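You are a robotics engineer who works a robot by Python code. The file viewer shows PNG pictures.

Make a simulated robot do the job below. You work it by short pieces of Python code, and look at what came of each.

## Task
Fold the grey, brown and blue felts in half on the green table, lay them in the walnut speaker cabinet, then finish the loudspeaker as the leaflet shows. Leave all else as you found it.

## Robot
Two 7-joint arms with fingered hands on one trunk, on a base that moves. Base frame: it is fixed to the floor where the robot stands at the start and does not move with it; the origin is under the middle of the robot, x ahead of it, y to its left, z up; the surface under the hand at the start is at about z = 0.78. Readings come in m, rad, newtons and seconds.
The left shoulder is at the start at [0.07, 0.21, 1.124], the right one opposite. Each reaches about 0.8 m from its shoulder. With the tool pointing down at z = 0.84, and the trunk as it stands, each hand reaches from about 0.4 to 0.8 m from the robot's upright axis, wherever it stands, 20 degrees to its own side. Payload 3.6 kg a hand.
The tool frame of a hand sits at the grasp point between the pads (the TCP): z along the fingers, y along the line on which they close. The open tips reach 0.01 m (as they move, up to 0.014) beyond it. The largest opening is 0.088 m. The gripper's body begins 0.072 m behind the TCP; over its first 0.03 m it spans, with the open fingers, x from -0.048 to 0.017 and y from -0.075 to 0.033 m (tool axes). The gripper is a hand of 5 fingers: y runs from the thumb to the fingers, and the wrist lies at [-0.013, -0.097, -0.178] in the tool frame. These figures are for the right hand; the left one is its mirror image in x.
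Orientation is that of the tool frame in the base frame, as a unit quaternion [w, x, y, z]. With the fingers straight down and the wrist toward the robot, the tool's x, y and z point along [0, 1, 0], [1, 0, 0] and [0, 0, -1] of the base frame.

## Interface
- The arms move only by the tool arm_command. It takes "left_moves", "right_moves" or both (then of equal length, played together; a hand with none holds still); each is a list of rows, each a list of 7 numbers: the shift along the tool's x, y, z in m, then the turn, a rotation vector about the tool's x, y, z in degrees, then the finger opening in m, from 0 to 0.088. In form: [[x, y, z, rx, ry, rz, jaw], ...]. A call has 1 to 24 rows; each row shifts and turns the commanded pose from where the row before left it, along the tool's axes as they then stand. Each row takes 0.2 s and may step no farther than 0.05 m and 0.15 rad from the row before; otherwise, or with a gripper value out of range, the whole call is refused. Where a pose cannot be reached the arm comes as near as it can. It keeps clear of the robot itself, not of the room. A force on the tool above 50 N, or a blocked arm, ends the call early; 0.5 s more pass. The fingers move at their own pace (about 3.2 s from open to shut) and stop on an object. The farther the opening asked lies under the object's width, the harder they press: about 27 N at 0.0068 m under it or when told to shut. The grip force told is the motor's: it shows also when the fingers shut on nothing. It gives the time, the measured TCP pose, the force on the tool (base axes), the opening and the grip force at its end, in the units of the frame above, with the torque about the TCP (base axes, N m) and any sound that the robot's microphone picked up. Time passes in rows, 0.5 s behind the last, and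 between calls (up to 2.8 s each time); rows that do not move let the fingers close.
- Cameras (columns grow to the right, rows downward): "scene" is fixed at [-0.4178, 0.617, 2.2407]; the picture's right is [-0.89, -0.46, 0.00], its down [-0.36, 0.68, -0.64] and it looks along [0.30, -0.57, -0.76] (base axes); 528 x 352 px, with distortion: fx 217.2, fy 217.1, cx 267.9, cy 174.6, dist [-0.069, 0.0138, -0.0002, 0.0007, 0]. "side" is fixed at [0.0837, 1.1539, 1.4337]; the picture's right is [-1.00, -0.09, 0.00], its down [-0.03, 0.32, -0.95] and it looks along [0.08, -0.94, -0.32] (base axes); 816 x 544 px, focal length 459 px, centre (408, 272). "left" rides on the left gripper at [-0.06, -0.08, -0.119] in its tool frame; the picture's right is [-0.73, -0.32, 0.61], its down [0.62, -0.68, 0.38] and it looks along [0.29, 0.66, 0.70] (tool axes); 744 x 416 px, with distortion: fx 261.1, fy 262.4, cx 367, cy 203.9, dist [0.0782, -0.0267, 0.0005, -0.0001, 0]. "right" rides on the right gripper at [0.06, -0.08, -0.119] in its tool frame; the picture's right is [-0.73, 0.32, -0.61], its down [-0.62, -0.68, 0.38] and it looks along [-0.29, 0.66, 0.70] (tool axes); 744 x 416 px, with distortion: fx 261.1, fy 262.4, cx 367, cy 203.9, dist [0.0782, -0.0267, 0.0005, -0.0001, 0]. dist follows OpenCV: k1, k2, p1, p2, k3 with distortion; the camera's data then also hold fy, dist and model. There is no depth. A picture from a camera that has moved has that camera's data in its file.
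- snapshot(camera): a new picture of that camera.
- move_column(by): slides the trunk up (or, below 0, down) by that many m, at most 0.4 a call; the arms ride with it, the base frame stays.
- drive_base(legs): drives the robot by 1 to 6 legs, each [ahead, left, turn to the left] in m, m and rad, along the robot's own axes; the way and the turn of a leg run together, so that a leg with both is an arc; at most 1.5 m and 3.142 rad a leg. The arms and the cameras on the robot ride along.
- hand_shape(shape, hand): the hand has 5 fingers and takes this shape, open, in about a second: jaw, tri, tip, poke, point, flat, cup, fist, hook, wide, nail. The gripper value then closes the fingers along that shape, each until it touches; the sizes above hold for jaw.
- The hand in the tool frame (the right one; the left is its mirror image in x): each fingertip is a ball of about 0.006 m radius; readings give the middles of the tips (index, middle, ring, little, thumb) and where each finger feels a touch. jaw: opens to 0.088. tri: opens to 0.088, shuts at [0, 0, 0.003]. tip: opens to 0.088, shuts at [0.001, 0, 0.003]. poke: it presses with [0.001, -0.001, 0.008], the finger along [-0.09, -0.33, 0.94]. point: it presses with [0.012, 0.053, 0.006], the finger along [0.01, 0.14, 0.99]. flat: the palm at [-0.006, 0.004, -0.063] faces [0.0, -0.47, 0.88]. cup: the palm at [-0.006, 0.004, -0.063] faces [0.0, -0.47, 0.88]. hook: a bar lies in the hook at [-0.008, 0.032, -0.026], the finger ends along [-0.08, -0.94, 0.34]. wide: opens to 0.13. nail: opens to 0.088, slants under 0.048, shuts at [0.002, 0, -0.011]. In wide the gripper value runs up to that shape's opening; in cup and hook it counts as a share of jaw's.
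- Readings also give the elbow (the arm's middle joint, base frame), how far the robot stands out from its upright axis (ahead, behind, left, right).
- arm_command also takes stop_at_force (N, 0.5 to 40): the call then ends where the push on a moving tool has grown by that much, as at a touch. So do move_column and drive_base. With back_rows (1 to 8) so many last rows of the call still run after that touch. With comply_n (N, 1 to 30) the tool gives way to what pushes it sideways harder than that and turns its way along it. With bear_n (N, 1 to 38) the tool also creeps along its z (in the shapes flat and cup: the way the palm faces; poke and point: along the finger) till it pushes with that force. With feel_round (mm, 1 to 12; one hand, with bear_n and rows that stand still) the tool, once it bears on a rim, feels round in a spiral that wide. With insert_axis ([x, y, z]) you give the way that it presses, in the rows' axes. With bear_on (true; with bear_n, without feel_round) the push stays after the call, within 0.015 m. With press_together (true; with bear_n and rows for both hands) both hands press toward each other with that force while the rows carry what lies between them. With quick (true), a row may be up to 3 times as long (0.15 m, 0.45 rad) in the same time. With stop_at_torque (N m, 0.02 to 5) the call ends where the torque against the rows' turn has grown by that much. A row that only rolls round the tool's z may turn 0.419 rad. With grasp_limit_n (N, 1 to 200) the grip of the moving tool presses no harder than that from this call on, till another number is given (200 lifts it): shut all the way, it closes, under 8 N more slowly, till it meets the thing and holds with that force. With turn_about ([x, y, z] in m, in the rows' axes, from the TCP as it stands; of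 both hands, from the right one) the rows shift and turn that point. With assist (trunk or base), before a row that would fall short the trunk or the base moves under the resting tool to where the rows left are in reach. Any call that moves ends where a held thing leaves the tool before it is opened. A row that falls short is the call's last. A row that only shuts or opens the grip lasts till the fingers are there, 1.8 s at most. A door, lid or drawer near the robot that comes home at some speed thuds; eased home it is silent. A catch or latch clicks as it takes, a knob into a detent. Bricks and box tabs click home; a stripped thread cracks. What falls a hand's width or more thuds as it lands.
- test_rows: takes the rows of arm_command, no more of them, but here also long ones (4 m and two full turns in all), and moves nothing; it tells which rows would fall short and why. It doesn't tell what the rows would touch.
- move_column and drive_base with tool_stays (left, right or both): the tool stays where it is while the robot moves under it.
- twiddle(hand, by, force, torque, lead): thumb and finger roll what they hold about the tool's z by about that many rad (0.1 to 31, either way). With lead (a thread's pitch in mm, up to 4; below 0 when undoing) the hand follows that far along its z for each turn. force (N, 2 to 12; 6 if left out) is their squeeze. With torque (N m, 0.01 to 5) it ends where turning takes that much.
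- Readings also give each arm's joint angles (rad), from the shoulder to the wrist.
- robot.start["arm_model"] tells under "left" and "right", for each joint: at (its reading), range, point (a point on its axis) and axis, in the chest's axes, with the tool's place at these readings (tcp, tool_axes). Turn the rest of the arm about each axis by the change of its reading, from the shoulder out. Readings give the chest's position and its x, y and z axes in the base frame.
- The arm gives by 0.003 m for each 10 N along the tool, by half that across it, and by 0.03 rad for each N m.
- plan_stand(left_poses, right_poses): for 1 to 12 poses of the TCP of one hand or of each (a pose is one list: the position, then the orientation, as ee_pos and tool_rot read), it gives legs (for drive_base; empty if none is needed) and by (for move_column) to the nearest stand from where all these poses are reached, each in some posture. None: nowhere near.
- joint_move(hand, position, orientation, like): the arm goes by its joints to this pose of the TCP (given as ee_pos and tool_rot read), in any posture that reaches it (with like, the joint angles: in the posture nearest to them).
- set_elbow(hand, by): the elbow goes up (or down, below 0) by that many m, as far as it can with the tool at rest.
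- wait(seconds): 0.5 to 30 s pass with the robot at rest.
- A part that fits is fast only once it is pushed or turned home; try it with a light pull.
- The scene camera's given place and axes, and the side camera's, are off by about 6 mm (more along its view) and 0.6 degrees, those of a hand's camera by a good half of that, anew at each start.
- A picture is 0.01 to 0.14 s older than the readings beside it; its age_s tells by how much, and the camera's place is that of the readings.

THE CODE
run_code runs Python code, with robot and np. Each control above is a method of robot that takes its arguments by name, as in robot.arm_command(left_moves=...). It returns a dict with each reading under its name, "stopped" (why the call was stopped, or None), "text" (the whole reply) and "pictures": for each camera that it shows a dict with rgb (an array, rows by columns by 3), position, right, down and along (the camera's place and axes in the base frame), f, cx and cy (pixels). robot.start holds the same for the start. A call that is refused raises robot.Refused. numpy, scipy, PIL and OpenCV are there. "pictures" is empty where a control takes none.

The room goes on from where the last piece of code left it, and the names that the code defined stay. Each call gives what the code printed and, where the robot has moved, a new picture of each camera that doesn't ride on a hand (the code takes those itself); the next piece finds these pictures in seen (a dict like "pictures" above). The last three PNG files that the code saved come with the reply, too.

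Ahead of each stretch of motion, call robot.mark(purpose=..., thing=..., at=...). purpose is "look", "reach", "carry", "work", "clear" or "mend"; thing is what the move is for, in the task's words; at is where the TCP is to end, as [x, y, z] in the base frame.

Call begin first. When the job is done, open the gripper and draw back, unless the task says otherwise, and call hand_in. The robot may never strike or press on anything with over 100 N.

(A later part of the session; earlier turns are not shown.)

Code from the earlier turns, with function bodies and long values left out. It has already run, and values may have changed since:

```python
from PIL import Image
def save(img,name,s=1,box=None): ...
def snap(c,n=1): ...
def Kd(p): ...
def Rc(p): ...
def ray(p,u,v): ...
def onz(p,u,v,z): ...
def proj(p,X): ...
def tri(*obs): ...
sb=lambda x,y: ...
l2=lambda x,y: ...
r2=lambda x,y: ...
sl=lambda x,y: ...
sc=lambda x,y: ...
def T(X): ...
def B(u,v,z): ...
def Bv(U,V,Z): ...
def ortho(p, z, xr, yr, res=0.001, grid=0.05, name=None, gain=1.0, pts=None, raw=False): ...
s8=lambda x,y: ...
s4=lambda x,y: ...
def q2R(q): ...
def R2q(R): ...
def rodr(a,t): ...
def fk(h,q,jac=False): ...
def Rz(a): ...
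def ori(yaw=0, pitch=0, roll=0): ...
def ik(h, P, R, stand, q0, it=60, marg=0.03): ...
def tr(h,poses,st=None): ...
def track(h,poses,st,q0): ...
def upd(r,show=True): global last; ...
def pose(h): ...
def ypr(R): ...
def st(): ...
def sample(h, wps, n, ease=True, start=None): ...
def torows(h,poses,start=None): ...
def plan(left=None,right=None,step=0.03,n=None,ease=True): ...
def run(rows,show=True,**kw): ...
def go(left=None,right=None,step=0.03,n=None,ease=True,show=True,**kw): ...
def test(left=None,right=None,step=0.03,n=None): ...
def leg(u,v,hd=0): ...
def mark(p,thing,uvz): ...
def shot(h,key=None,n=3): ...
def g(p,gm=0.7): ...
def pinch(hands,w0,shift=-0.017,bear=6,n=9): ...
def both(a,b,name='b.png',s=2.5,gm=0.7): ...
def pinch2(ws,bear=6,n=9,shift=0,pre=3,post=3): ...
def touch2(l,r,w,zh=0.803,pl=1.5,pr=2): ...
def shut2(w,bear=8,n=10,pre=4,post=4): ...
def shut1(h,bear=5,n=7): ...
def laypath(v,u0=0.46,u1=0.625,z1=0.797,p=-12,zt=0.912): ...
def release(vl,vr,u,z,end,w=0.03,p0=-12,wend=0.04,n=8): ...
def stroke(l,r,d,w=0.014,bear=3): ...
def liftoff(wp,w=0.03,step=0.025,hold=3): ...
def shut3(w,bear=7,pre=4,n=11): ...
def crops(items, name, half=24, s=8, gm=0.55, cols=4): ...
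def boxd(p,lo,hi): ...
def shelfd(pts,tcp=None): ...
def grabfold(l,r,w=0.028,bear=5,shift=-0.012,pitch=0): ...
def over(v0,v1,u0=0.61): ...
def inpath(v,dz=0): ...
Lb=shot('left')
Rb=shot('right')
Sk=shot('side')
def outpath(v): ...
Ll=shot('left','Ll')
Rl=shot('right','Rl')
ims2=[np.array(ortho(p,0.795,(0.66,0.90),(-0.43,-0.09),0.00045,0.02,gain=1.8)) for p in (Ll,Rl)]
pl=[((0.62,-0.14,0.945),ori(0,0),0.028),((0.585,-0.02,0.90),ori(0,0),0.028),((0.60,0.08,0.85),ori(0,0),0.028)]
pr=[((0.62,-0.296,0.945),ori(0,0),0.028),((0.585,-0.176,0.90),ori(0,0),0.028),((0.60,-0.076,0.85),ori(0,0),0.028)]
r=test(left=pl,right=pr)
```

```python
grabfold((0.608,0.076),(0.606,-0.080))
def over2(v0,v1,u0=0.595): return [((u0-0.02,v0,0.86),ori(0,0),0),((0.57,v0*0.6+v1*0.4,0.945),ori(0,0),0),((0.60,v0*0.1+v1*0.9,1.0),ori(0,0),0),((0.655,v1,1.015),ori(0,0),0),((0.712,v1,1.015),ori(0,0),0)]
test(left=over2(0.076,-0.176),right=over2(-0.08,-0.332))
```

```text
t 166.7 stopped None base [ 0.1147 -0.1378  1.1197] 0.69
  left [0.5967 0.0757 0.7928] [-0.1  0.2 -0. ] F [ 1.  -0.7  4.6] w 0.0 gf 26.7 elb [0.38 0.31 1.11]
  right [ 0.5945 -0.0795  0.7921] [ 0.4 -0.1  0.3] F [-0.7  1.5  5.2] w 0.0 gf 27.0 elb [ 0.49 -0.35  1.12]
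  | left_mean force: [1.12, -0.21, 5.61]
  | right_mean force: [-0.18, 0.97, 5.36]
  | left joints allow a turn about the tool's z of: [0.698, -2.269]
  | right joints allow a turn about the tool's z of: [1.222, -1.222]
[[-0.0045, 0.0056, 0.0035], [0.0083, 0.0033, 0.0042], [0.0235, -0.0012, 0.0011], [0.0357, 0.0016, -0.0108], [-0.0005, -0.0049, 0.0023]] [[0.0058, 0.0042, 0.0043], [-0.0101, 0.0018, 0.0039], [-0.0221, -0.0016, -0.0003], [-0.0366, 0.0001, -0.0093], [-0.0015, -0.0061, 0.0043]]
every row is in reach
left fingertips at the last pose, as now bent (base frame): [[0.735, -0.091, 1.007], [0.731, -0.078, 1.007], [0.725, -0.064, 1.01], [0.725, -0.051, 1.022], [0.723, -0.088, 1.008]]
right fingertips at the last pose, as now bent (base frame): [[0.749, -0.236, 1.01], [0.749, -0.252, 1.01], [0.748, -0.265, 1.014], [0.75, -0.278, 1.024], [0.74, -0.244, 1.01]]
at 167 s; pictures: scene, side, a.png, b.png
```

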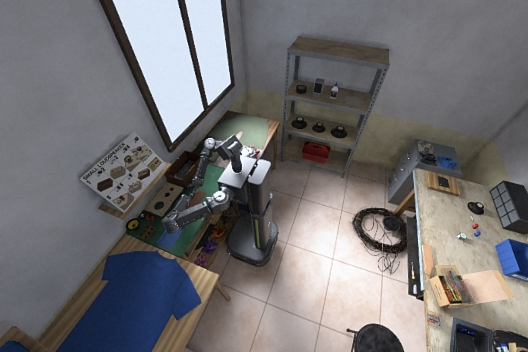

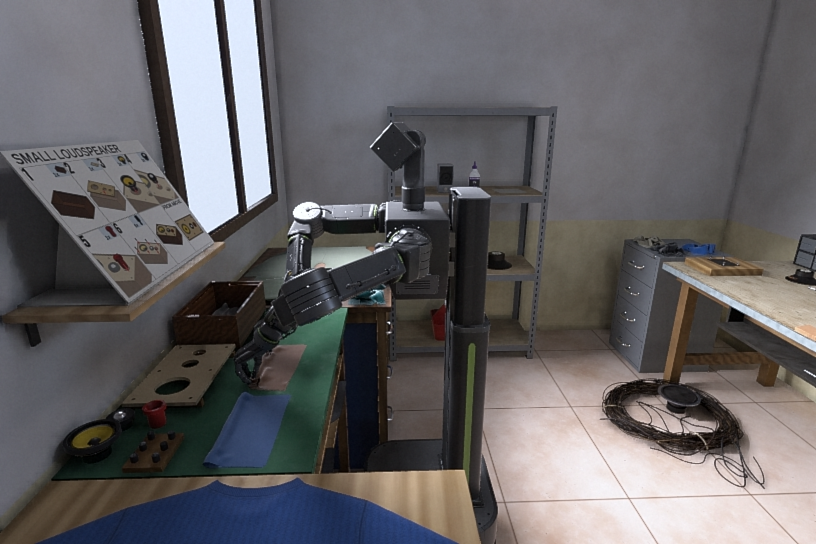

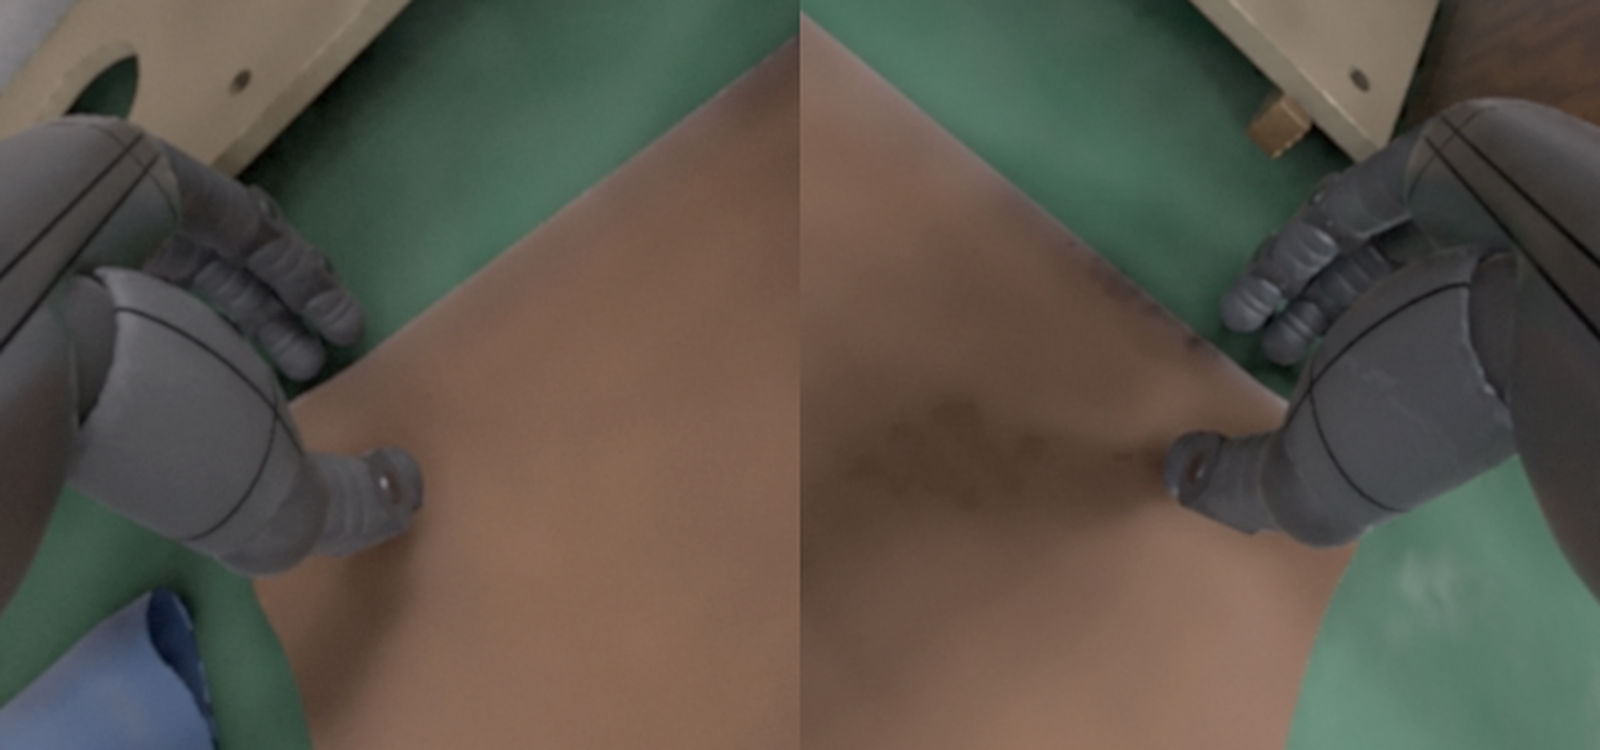

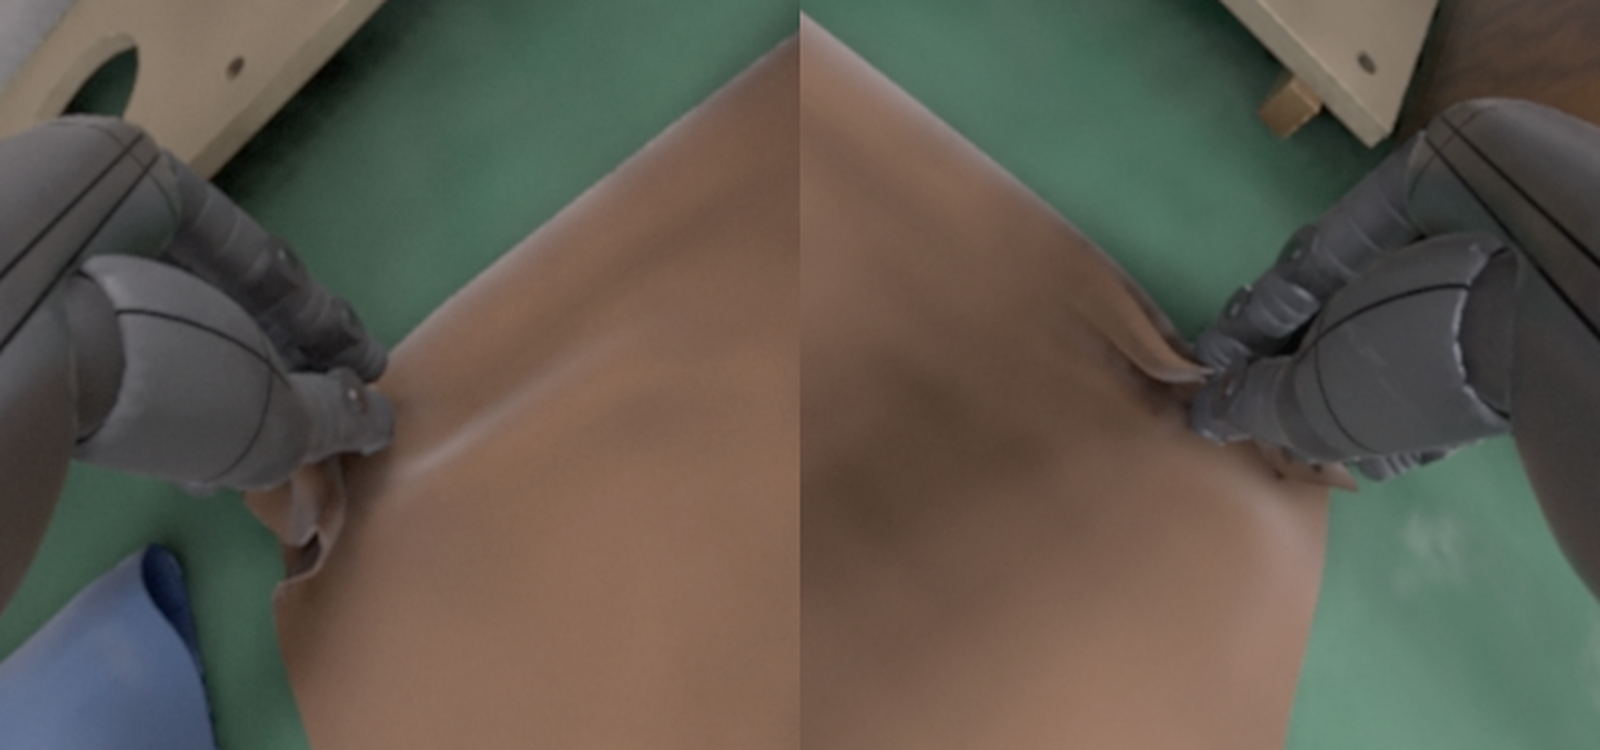

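```python
mark('carry','brown felt',(0.81,-0.332,0.816))
go(left=over2(0.076,-0.176)[:2],right=over2(-0.08,-0.332)[:2],step=0.018)
Lb=shot('left'); Rb=shot('right'); Sk=shot('side')
save(np.vstack([g(Lb,.6),g(Rb,.6)]),'a.png',1.5)
save(g(Sk),'b.png',8,(200,260,350,400))
```

```text
t 169.7 stopped None base [ 0.1148 -0.1379  1.1189] 0.69
  left [ 0.5699 -0.0247  0.942 ] [-0.1  0.   0.2] F [-0.5 -2.5  0. ] w 0.0 gf 27.3 elb [0.41 0.26 1.22]
  right [ 0.5694 -0.1812  0.9431] [ 0.  -0.1 -0.1] F [0.  2.6 0.5] w 0.0 gf 27.0 elb [ 0.44 -0.46  1.25]
  | left joints allow a turn about the tool's z of: [0.873, -1.745]
  | right joints allow a turn about the tool's z of: [1.745, -0.873]
at 170 s; pictures: scene, side, a.png, b.png
```

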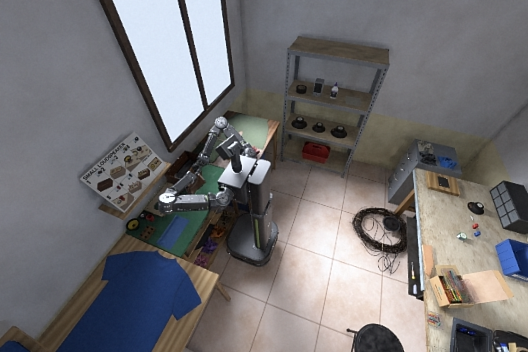

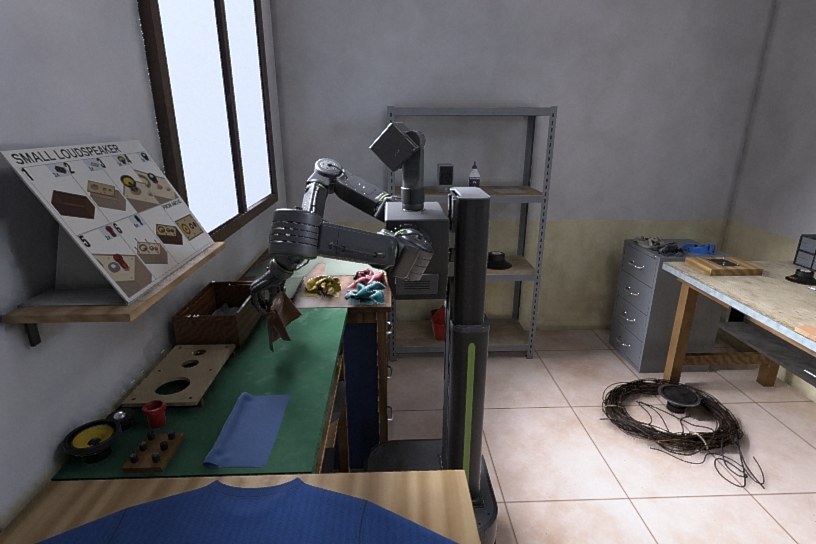

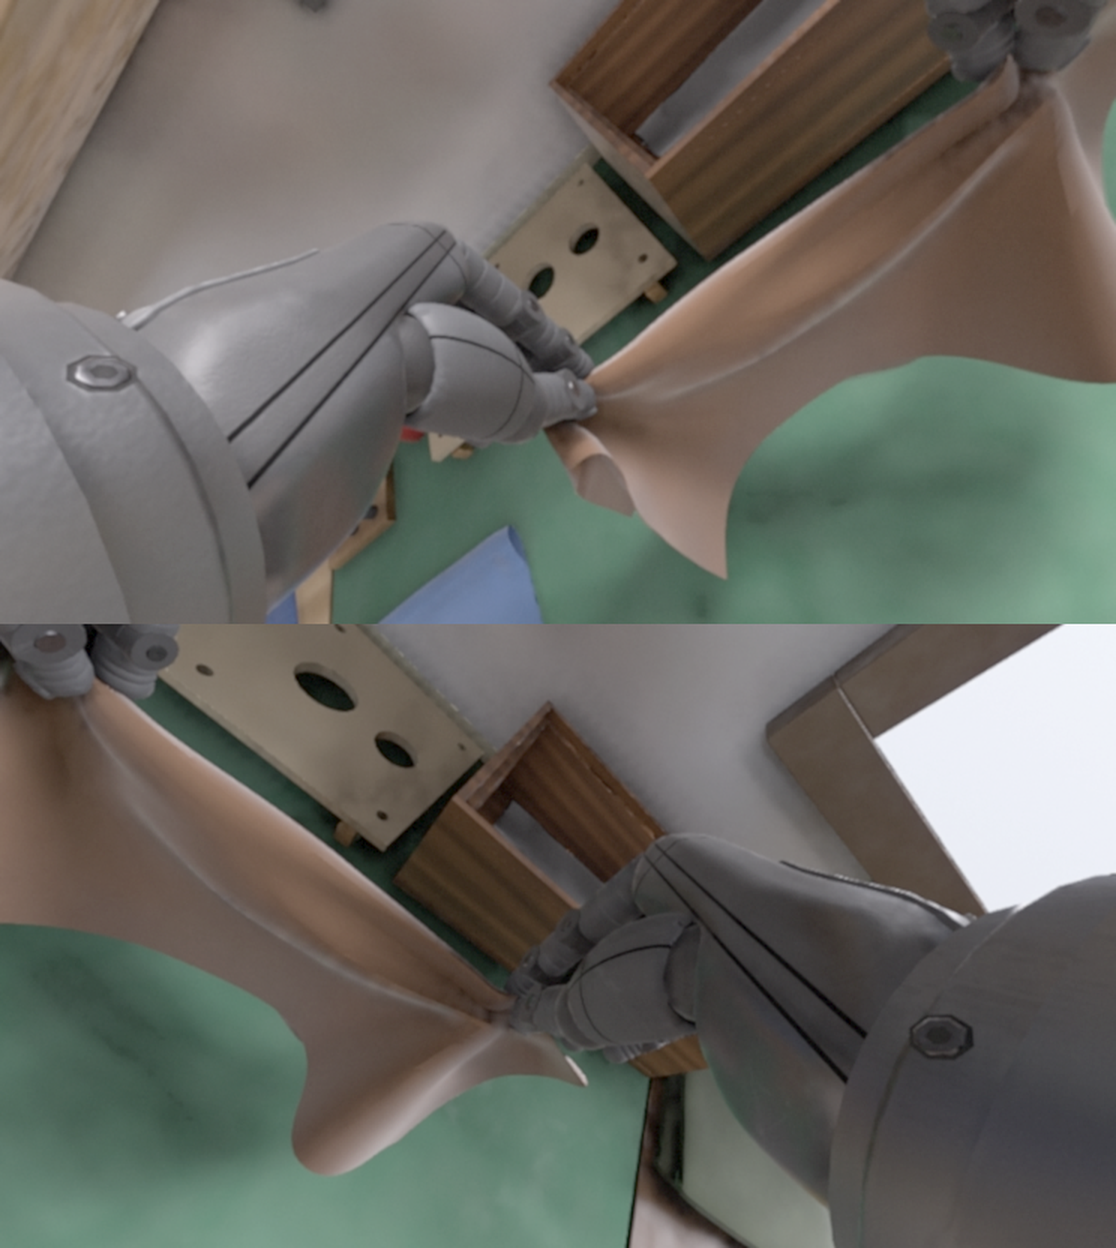

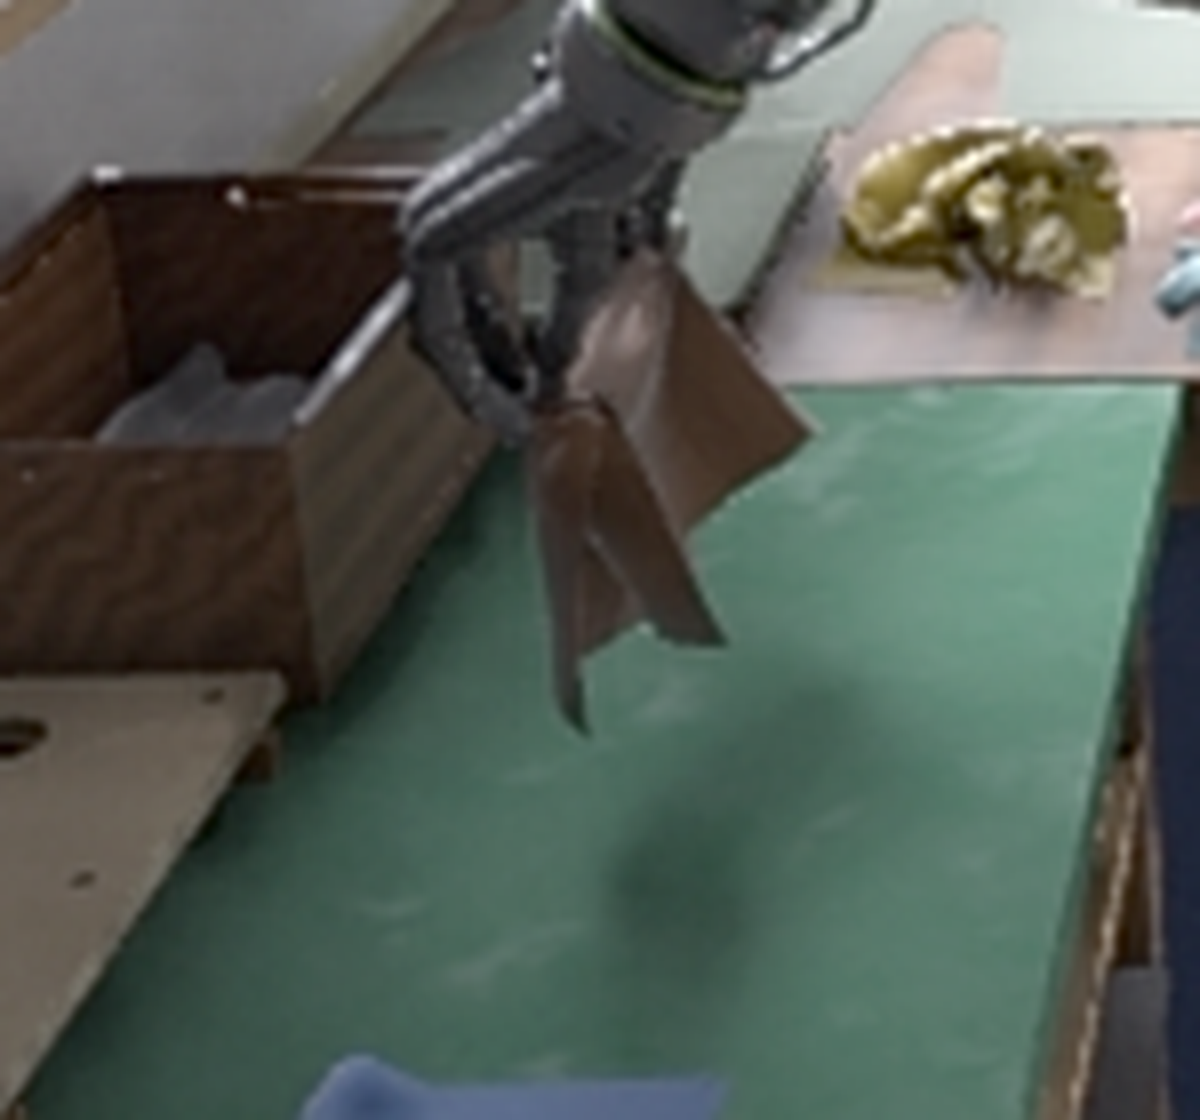

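```python
def over3(v0,v1): return [((0.60,v0*0.2+v1*0.8,1.0),ori(0,0),0),((0.66,v1,1.018),ori(0,2),0),((0.73,v1,1.018),ori(0,4),0),((0.762,v1,0.985),ori(0,5),0)]
test(left=over3(-0.026,-0.178),right=over3(-0.18,-0.331))
go(left=over3(-0.026,-0.178),right=over3(-0.18,-0.331),step=0.018)
Lb=shot('left'); Rb=shot('right'); Sk=shot('side')
save(np.vstack([g(Lb,.6),g(Rb,.6)]),'a.png',1.5)
save(g(Sk),'b.png',8,(160,220,330,360))
```

```text
every row is in reach
left fingertips at the last pose, as now bent (base frame): [[0.786, -0.086, 0.981], [0.783, -0.073, 0.98], [0.775, -0.059, 0.984], [0.774, -0.046, 0.996], [0.774, -0.083, 0.981]]
right fingertips at the last pose, as now bent (base frame): [[0.8, -0.229, 0.983], [0.801, -0.245, 0.982], [0.798, -0.258, 0.986], [0.799, -0.271, 0.996], [0.793, -0.238, 0.983]]
t 174.7 stopped None base [ 0.1148 -0.1379  1.1203] 0.69
  left [ 0.7632 -0.1788  0.9846] [0.2 4.9 0.3] F [-0.5 -1.5  0.5] w 0.0 gf 27.4 elb [0.48 0.06 1.21]
  right [ 0.7614 -0.3331  0.9857] [-0.2  5.4  0. ] F [-0.   2.2  0.9] w 0.0 gf 27.4 elb [ 0.42 -0.52  1.22]
  | left joints allow a turn about the tool's z of: [0.698, -0.873]
  | right joints allow a turn about the tool's z of: [0.698, -1.571]
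at 176 s; pictures: scene, side, a.png, b.png
```

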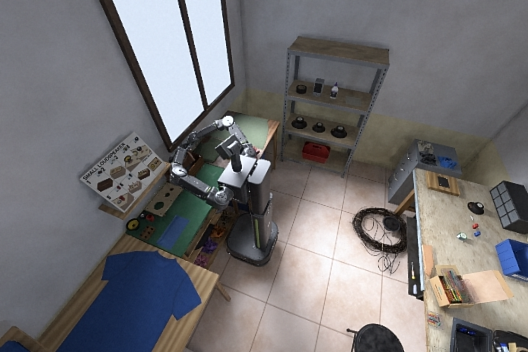

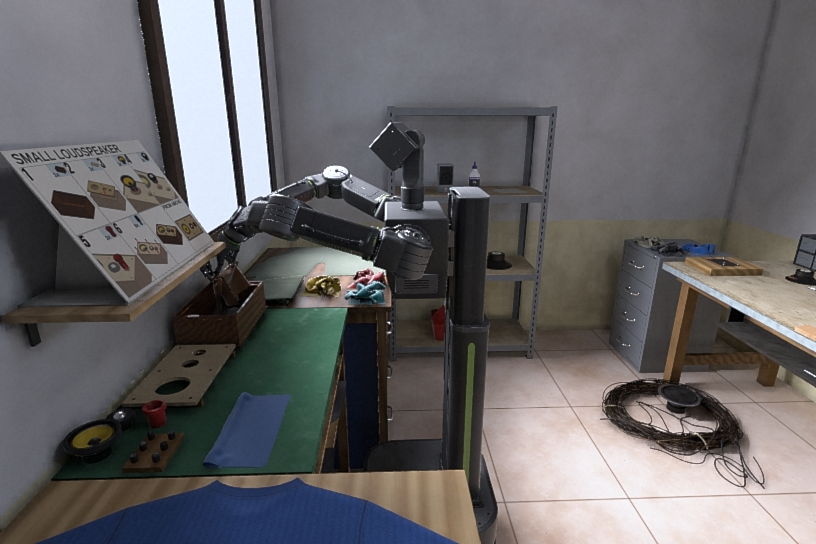

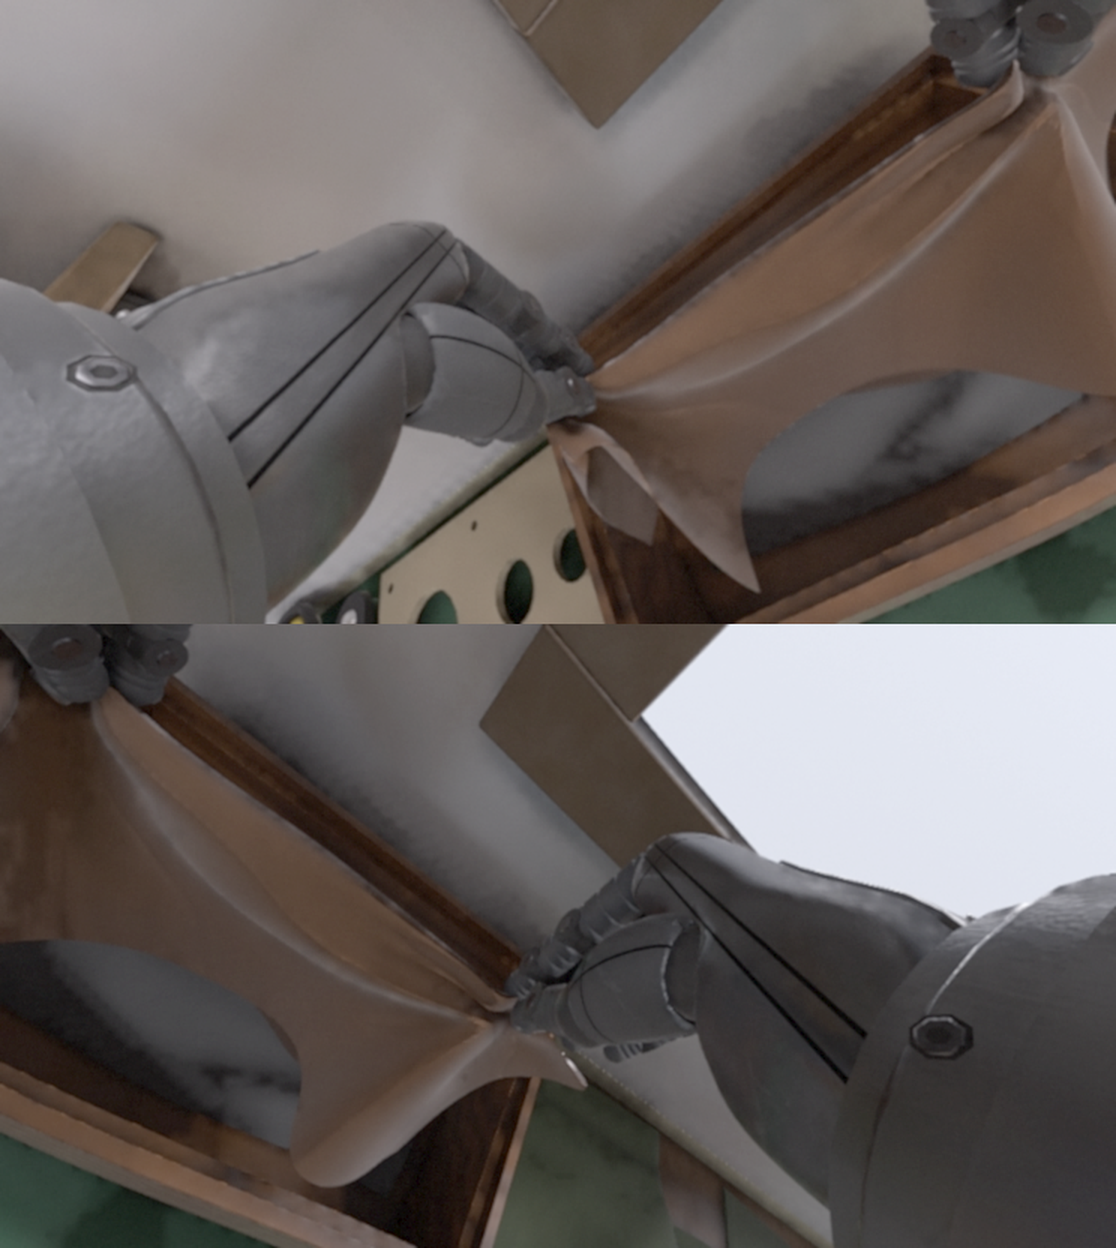

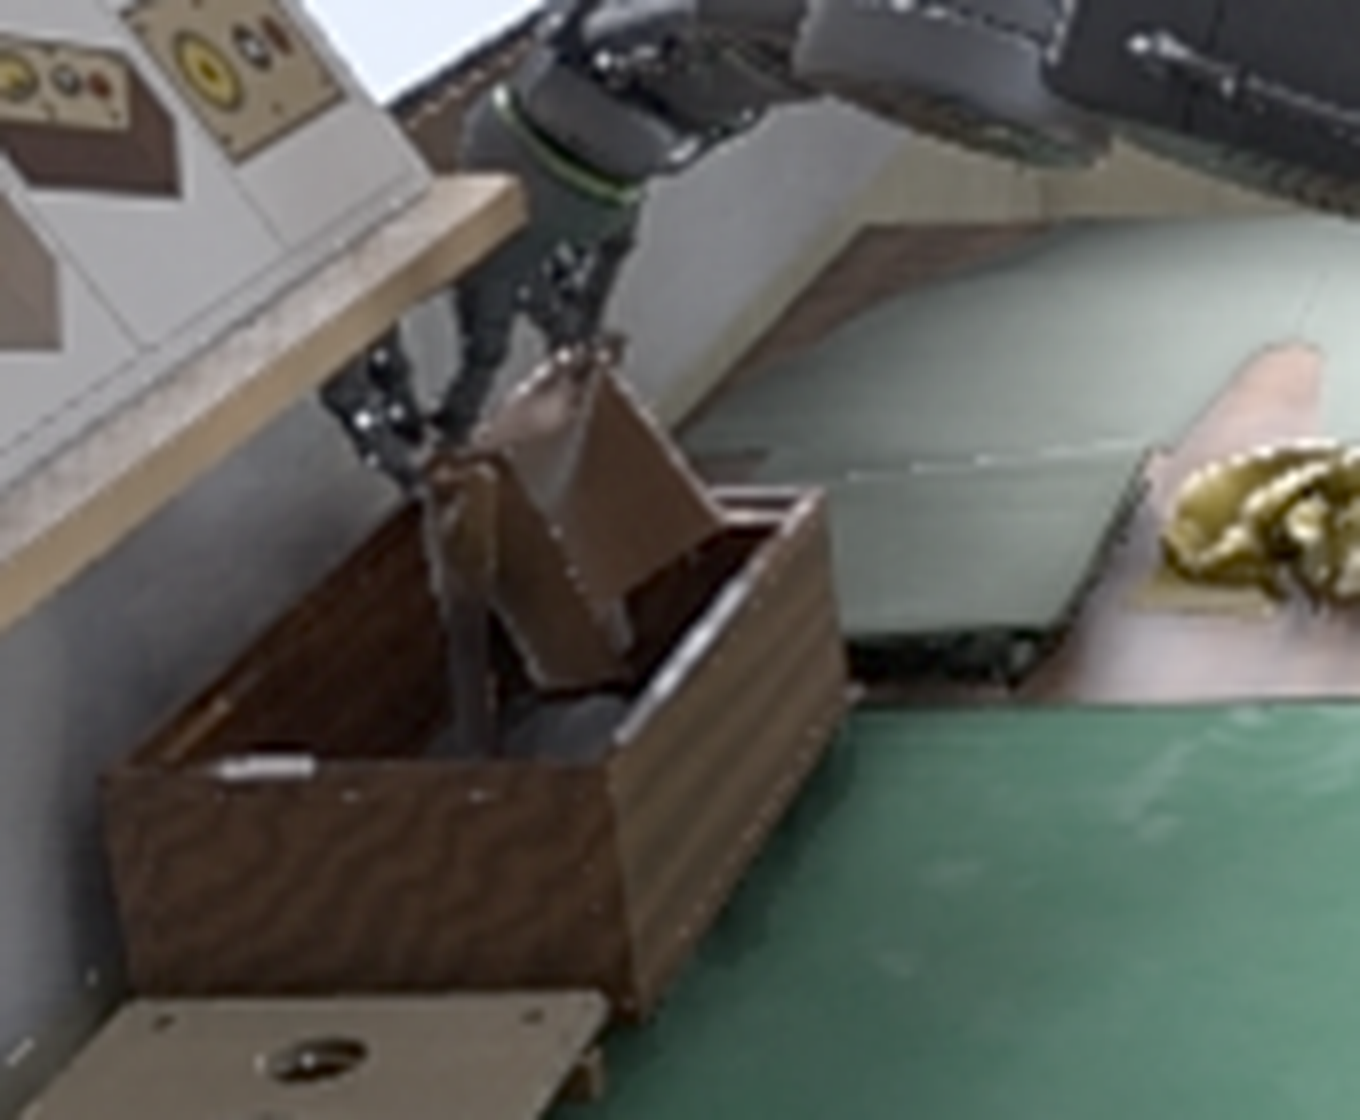

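```python
def inpath2(v,dz=0.005): return [((0.755,v,0.95),ori(0,4),0),((0.712,v,0.928+dz),ori(0,0),0),((0.722,v,0.887+dz),ori(0,0),0),((0.76,v,0.842+dz),ori(0,1),0),((0.795,v,0.818+dz),ori(0,3),0),((0.812,v,0.811+dz),ori(0,4),0)]
go(left=inpath2(-0.179),right=inpath2(-0.330),step=0.011)
Lb=shot('left'); Rb=shot('right'); Sk=shot('side')
save(np.vstack([g(Lb,.55),g(Rb,.55)]),'a.png',1.5)
save(g(Sk,.5),'b.png',8,(160,220,330,360))
```

```text
t 181.6 stopped None base [ 0.1148 -0.1379  1.1196] 0.69
  left [ 0.8124 -0.1794  0.8157] [-0.3  4.1 -0.1] F [-0.6  0.1 -0.1] w 0.0 gf 27.0 elb [0.48 0.01 1.07]
  right [ 0.8113 -0.3288  0.8156] [-0.1  3.9  0.2] F [0.3 0.6 0.5] w 0.0 gf 26.9 elb [ 0.47 -0.47  1.12]
  | left joints allow a turn about the tool's z of: [0.524, -0.175]
  | right joints allow a turn about the tool's z of: [0.698, -0.175]
at 182 s; pictures: scene, side, a.png, b.png
```

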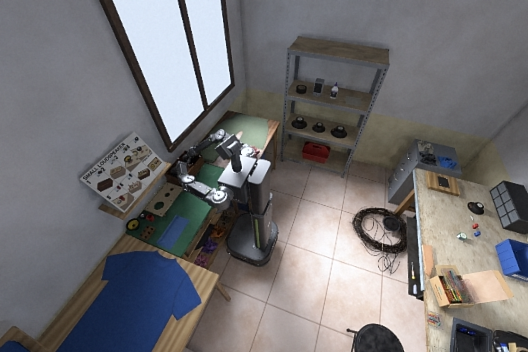

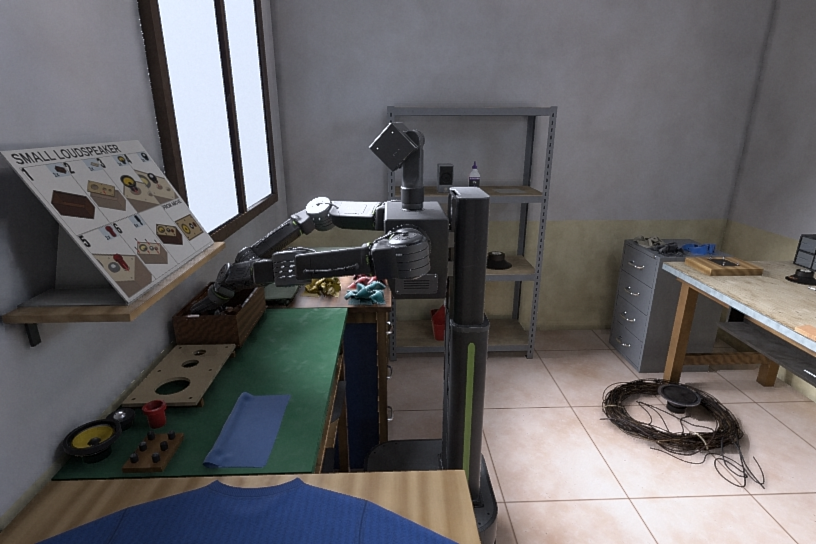

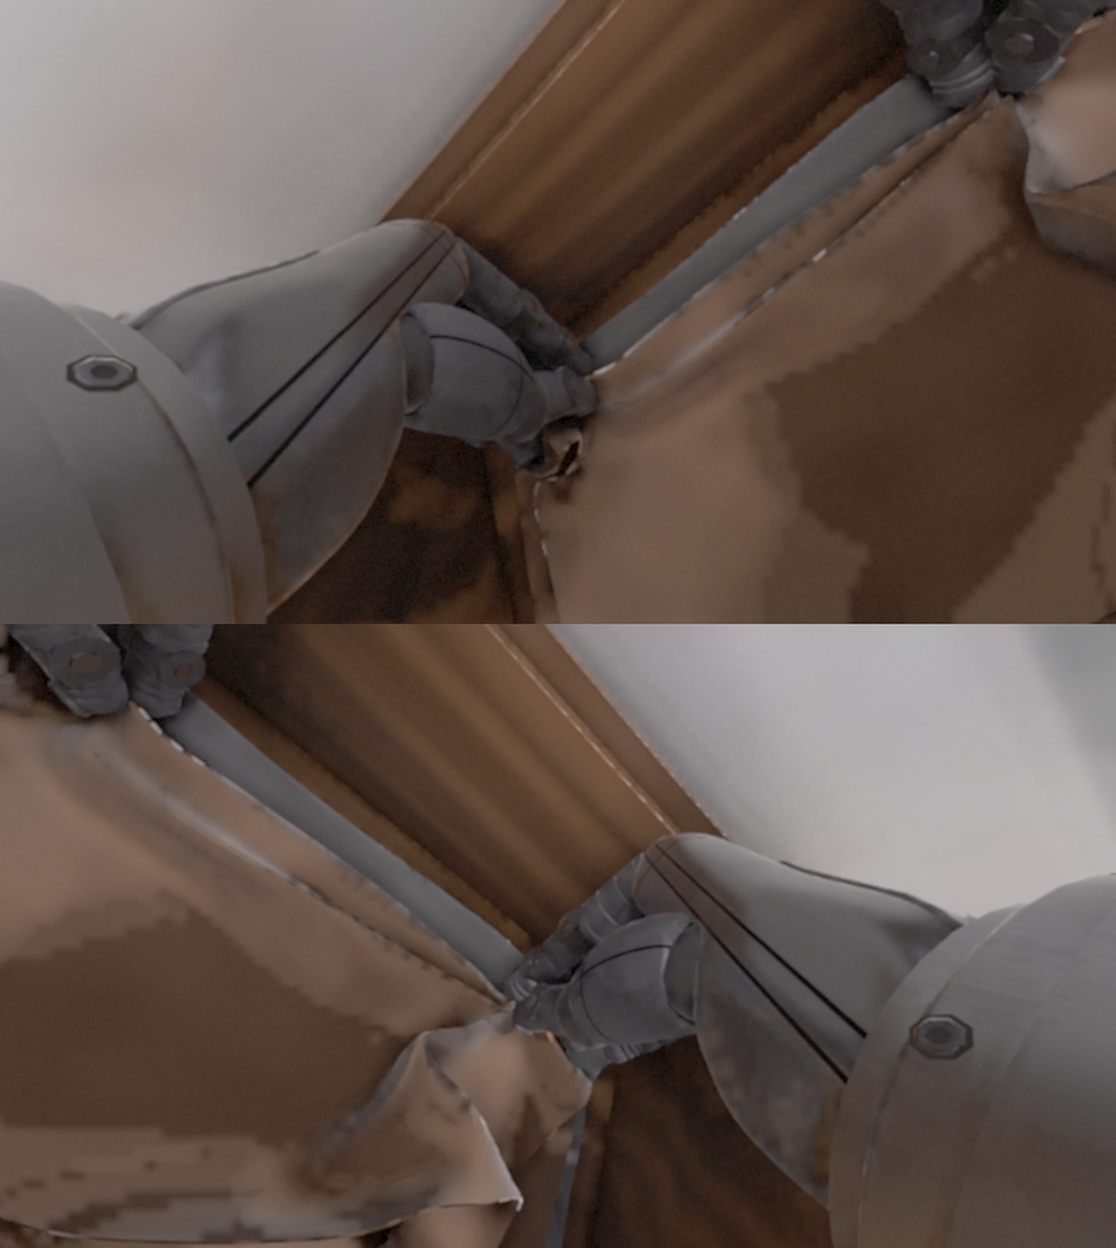

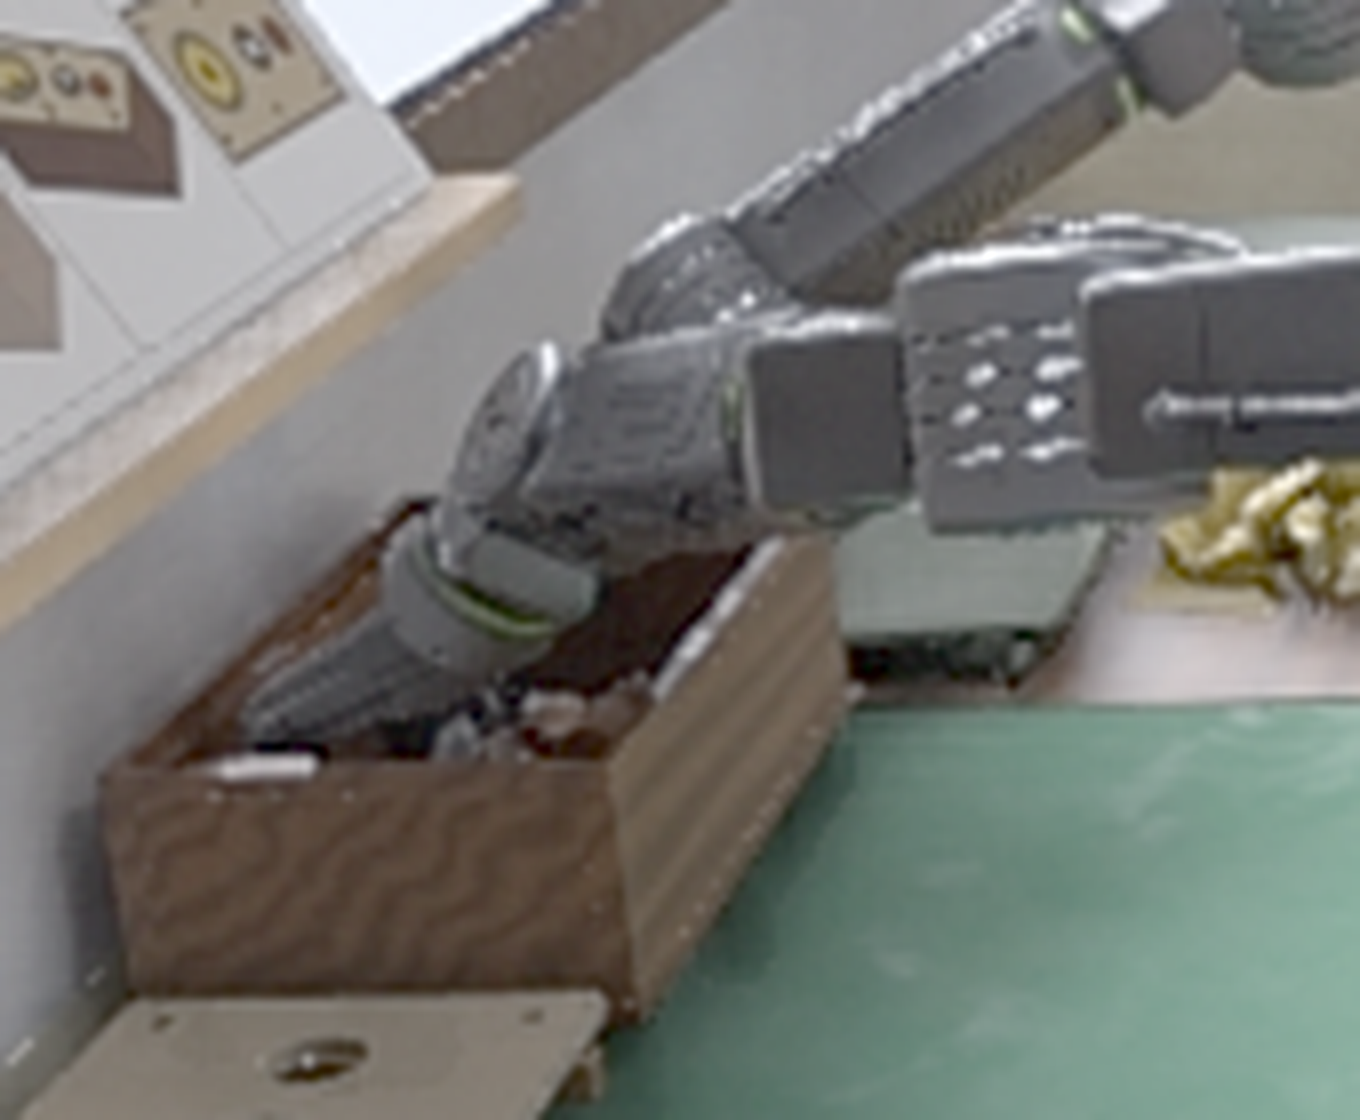

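```python
mark('clear','brown felt',(0.74,-0.33,0.93))
def outpath2(v): return [((0.80,v,0.85),ori(0,3),0.026),((0.745,v,0.925),ori(0,-3),0.028)]
liftoff(dict(left=outpath2(-0.179),right=outpath2(-0.329)),w=0.024,hold=4,step=0.02)
Ll=shot('left','Ln'); Rl=shot('right','Rn'); Sk=shot('side')
save(np.vstack([g(Ll,.55),g(Rl,.55)]),'a.png',1.8)
ims2=[np.array(ortho(p,0.802,(0.66,0.90),(-0.43,-0.09),0.00045,0.02,gain=1.8)) for p in (Ll,Rl)]
Image.fromarray(np.hstack(ims2)).save('c.png')
```

```text
t 184.5 stopped None base [ 0.1148 -0.1379  1.1195] 0.69
  left [ 0.7439 -0.1777  0.9254] [ 0.3 -3.1 -0.1] F [-0.7 -0.  -0.3] w 0.0264 gf 0.1 elb [0.49 0.08 1.12]
  right [ 0.7448 -0.3285  0.9251] [ 0.2 -2.9 -0.2] F [-0.3 -0.5  0. ] w 0.0282 gf 0.0 elb [ 0.43 -0.51  1.19]
  | left joints allow a turn about the tool's z of: [0.698, -0.698]
  | right joints allow a turn about the tool's z of: [0.698, -1.571]
at 184 s; pictures: scene, side, a.png, c.png
```

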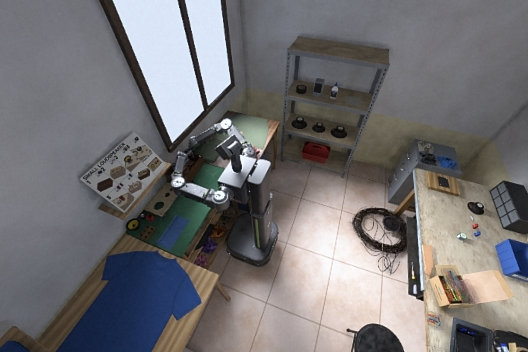

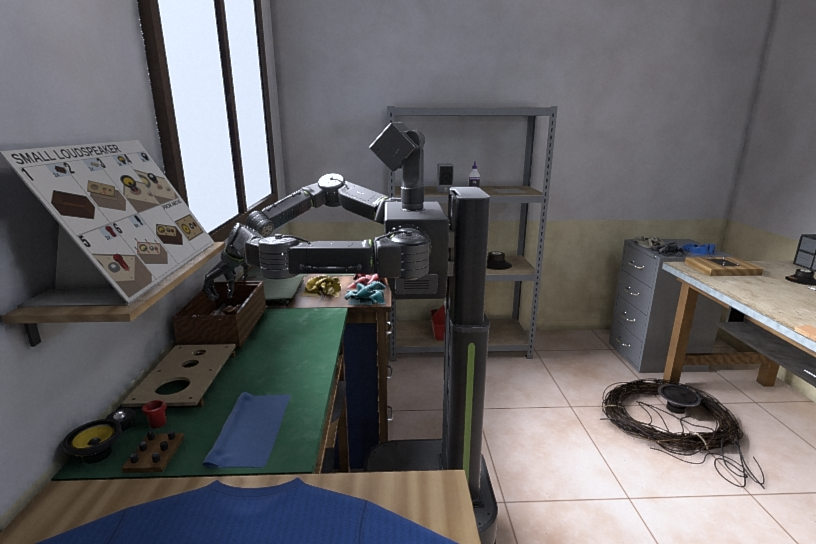

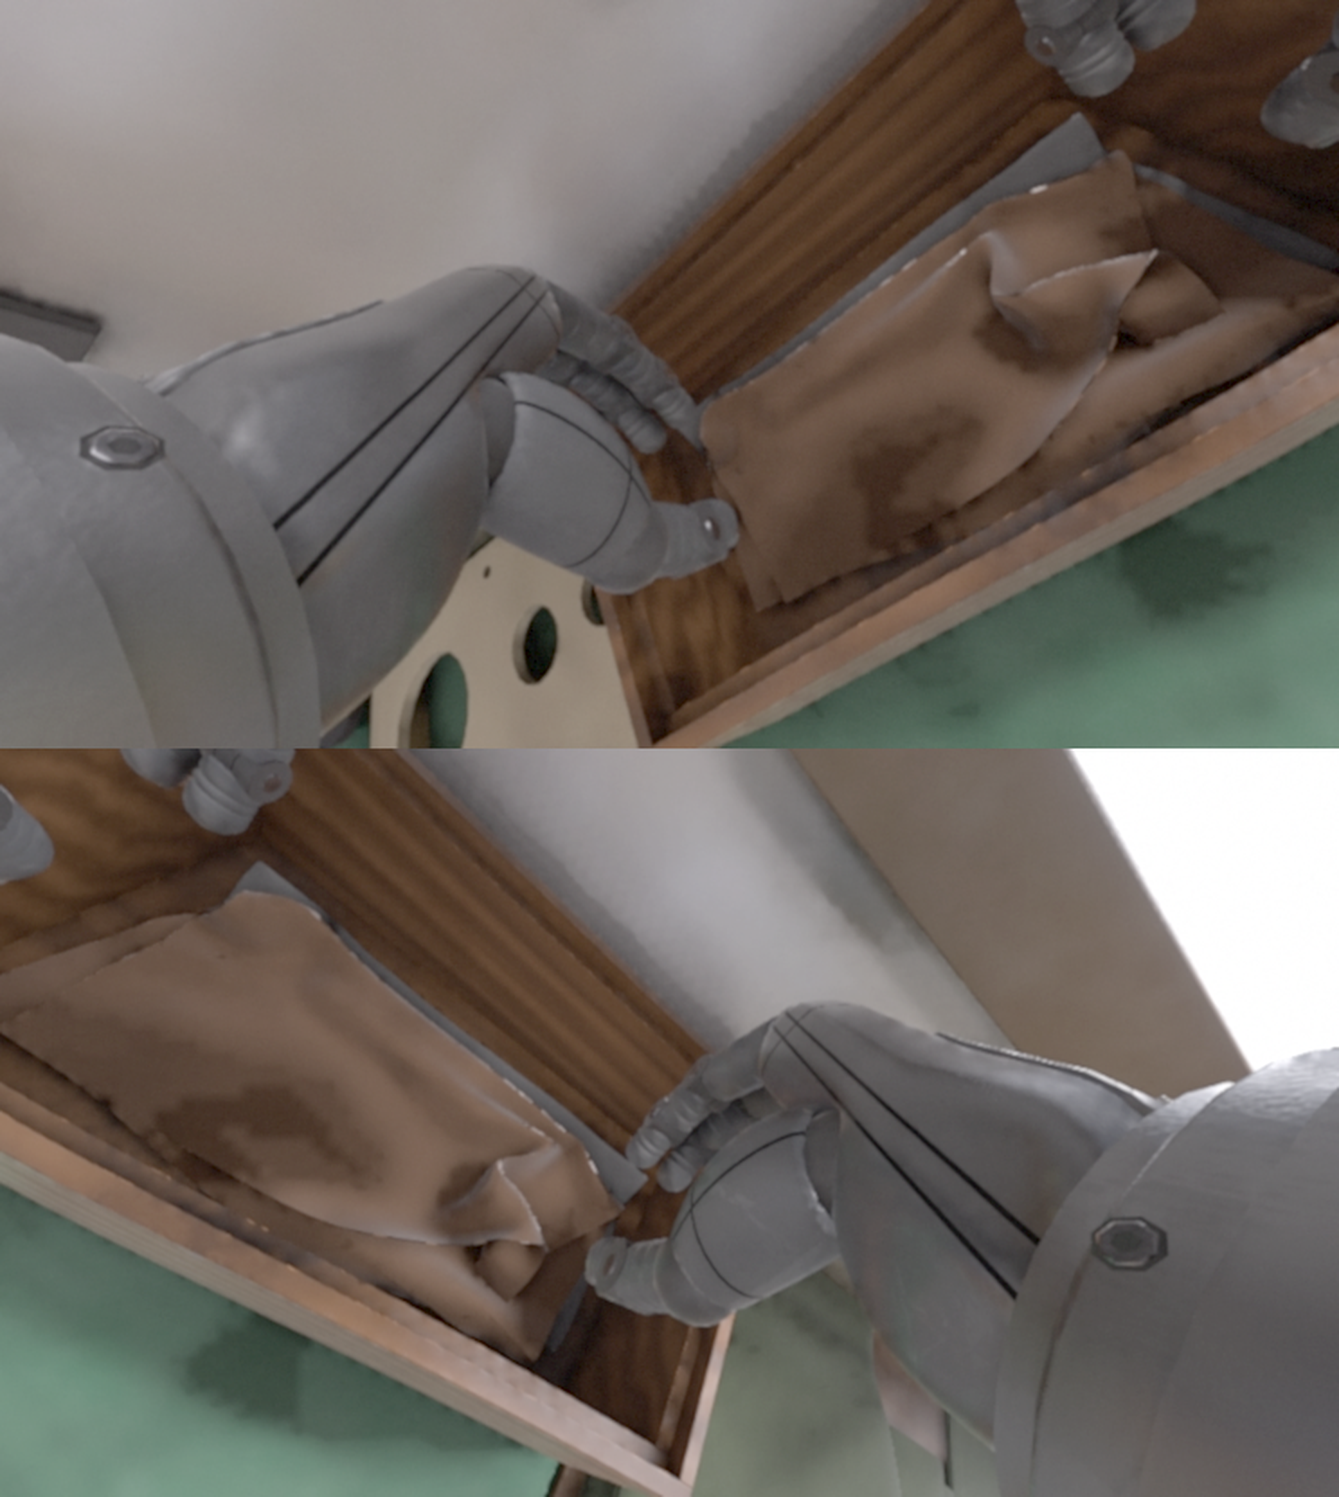

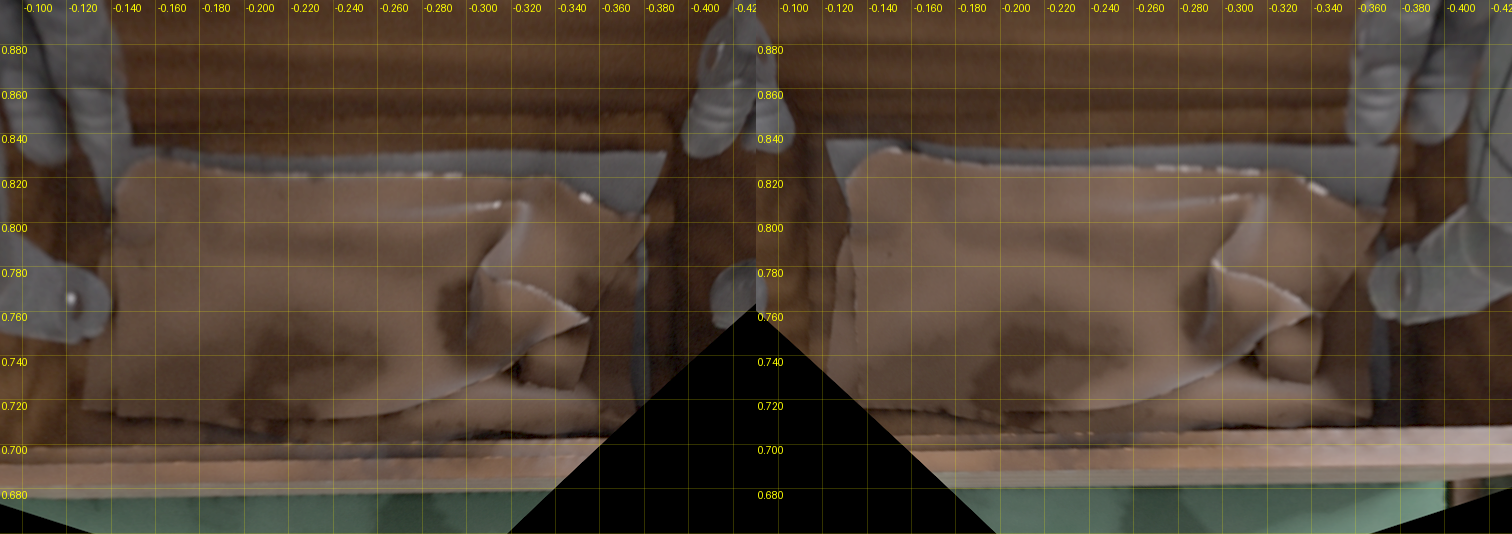

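```python
a=Image.fromarray(g(Ll,.5)).crop((500,60,744,240)).resize((244*4,180*4),Image.BICUBIC)
b=Image.fromarray(g(Rl,.5)).crop((160,180,404,360)).resize((244*4,180*4),Image.BICUBIC)
Image.fromarray(np.vstack([np.array(a),np.array(b)])).save('a.png')
f=lambda p,x,y,off=0:(p,x/1.8,(y-off)/1.8)
print(T(tri(f(Ll,1157,252),f(Rl,543,1244,749))[0]), tri(f(Ll,1157,252),f(Rl,543,1244,749))[1])
print(T(tri(f(Ll,1222,308),f(Rl,515,1297,749))[0]),tri(f(Ll,1222,308),f(Rl,515,1297,749))[1])
print(T(tri(f(Ll,992,293),f(Rl,497,1163,749))[0]))
print(T(tri(f(Ll,1082,112),f(Rl,625,1203,749))[0]))
print(T(tri(f(Ll,1120,152),f(Rl,620,1213,749))[0]))
```

```text
[ 0.7302 -0.3173  0.8805] [0.0016, 0.0016]
[ 0.717  -0.3269  0.8511] [0.0023, 0.0023]
[ 0.7527 -0.2886  0.866 ]
[ 0.759  -0.3289  0.9024]
[ 0.7724 -0.3493  0.8569]
at 184 s; pictures: a.png
```

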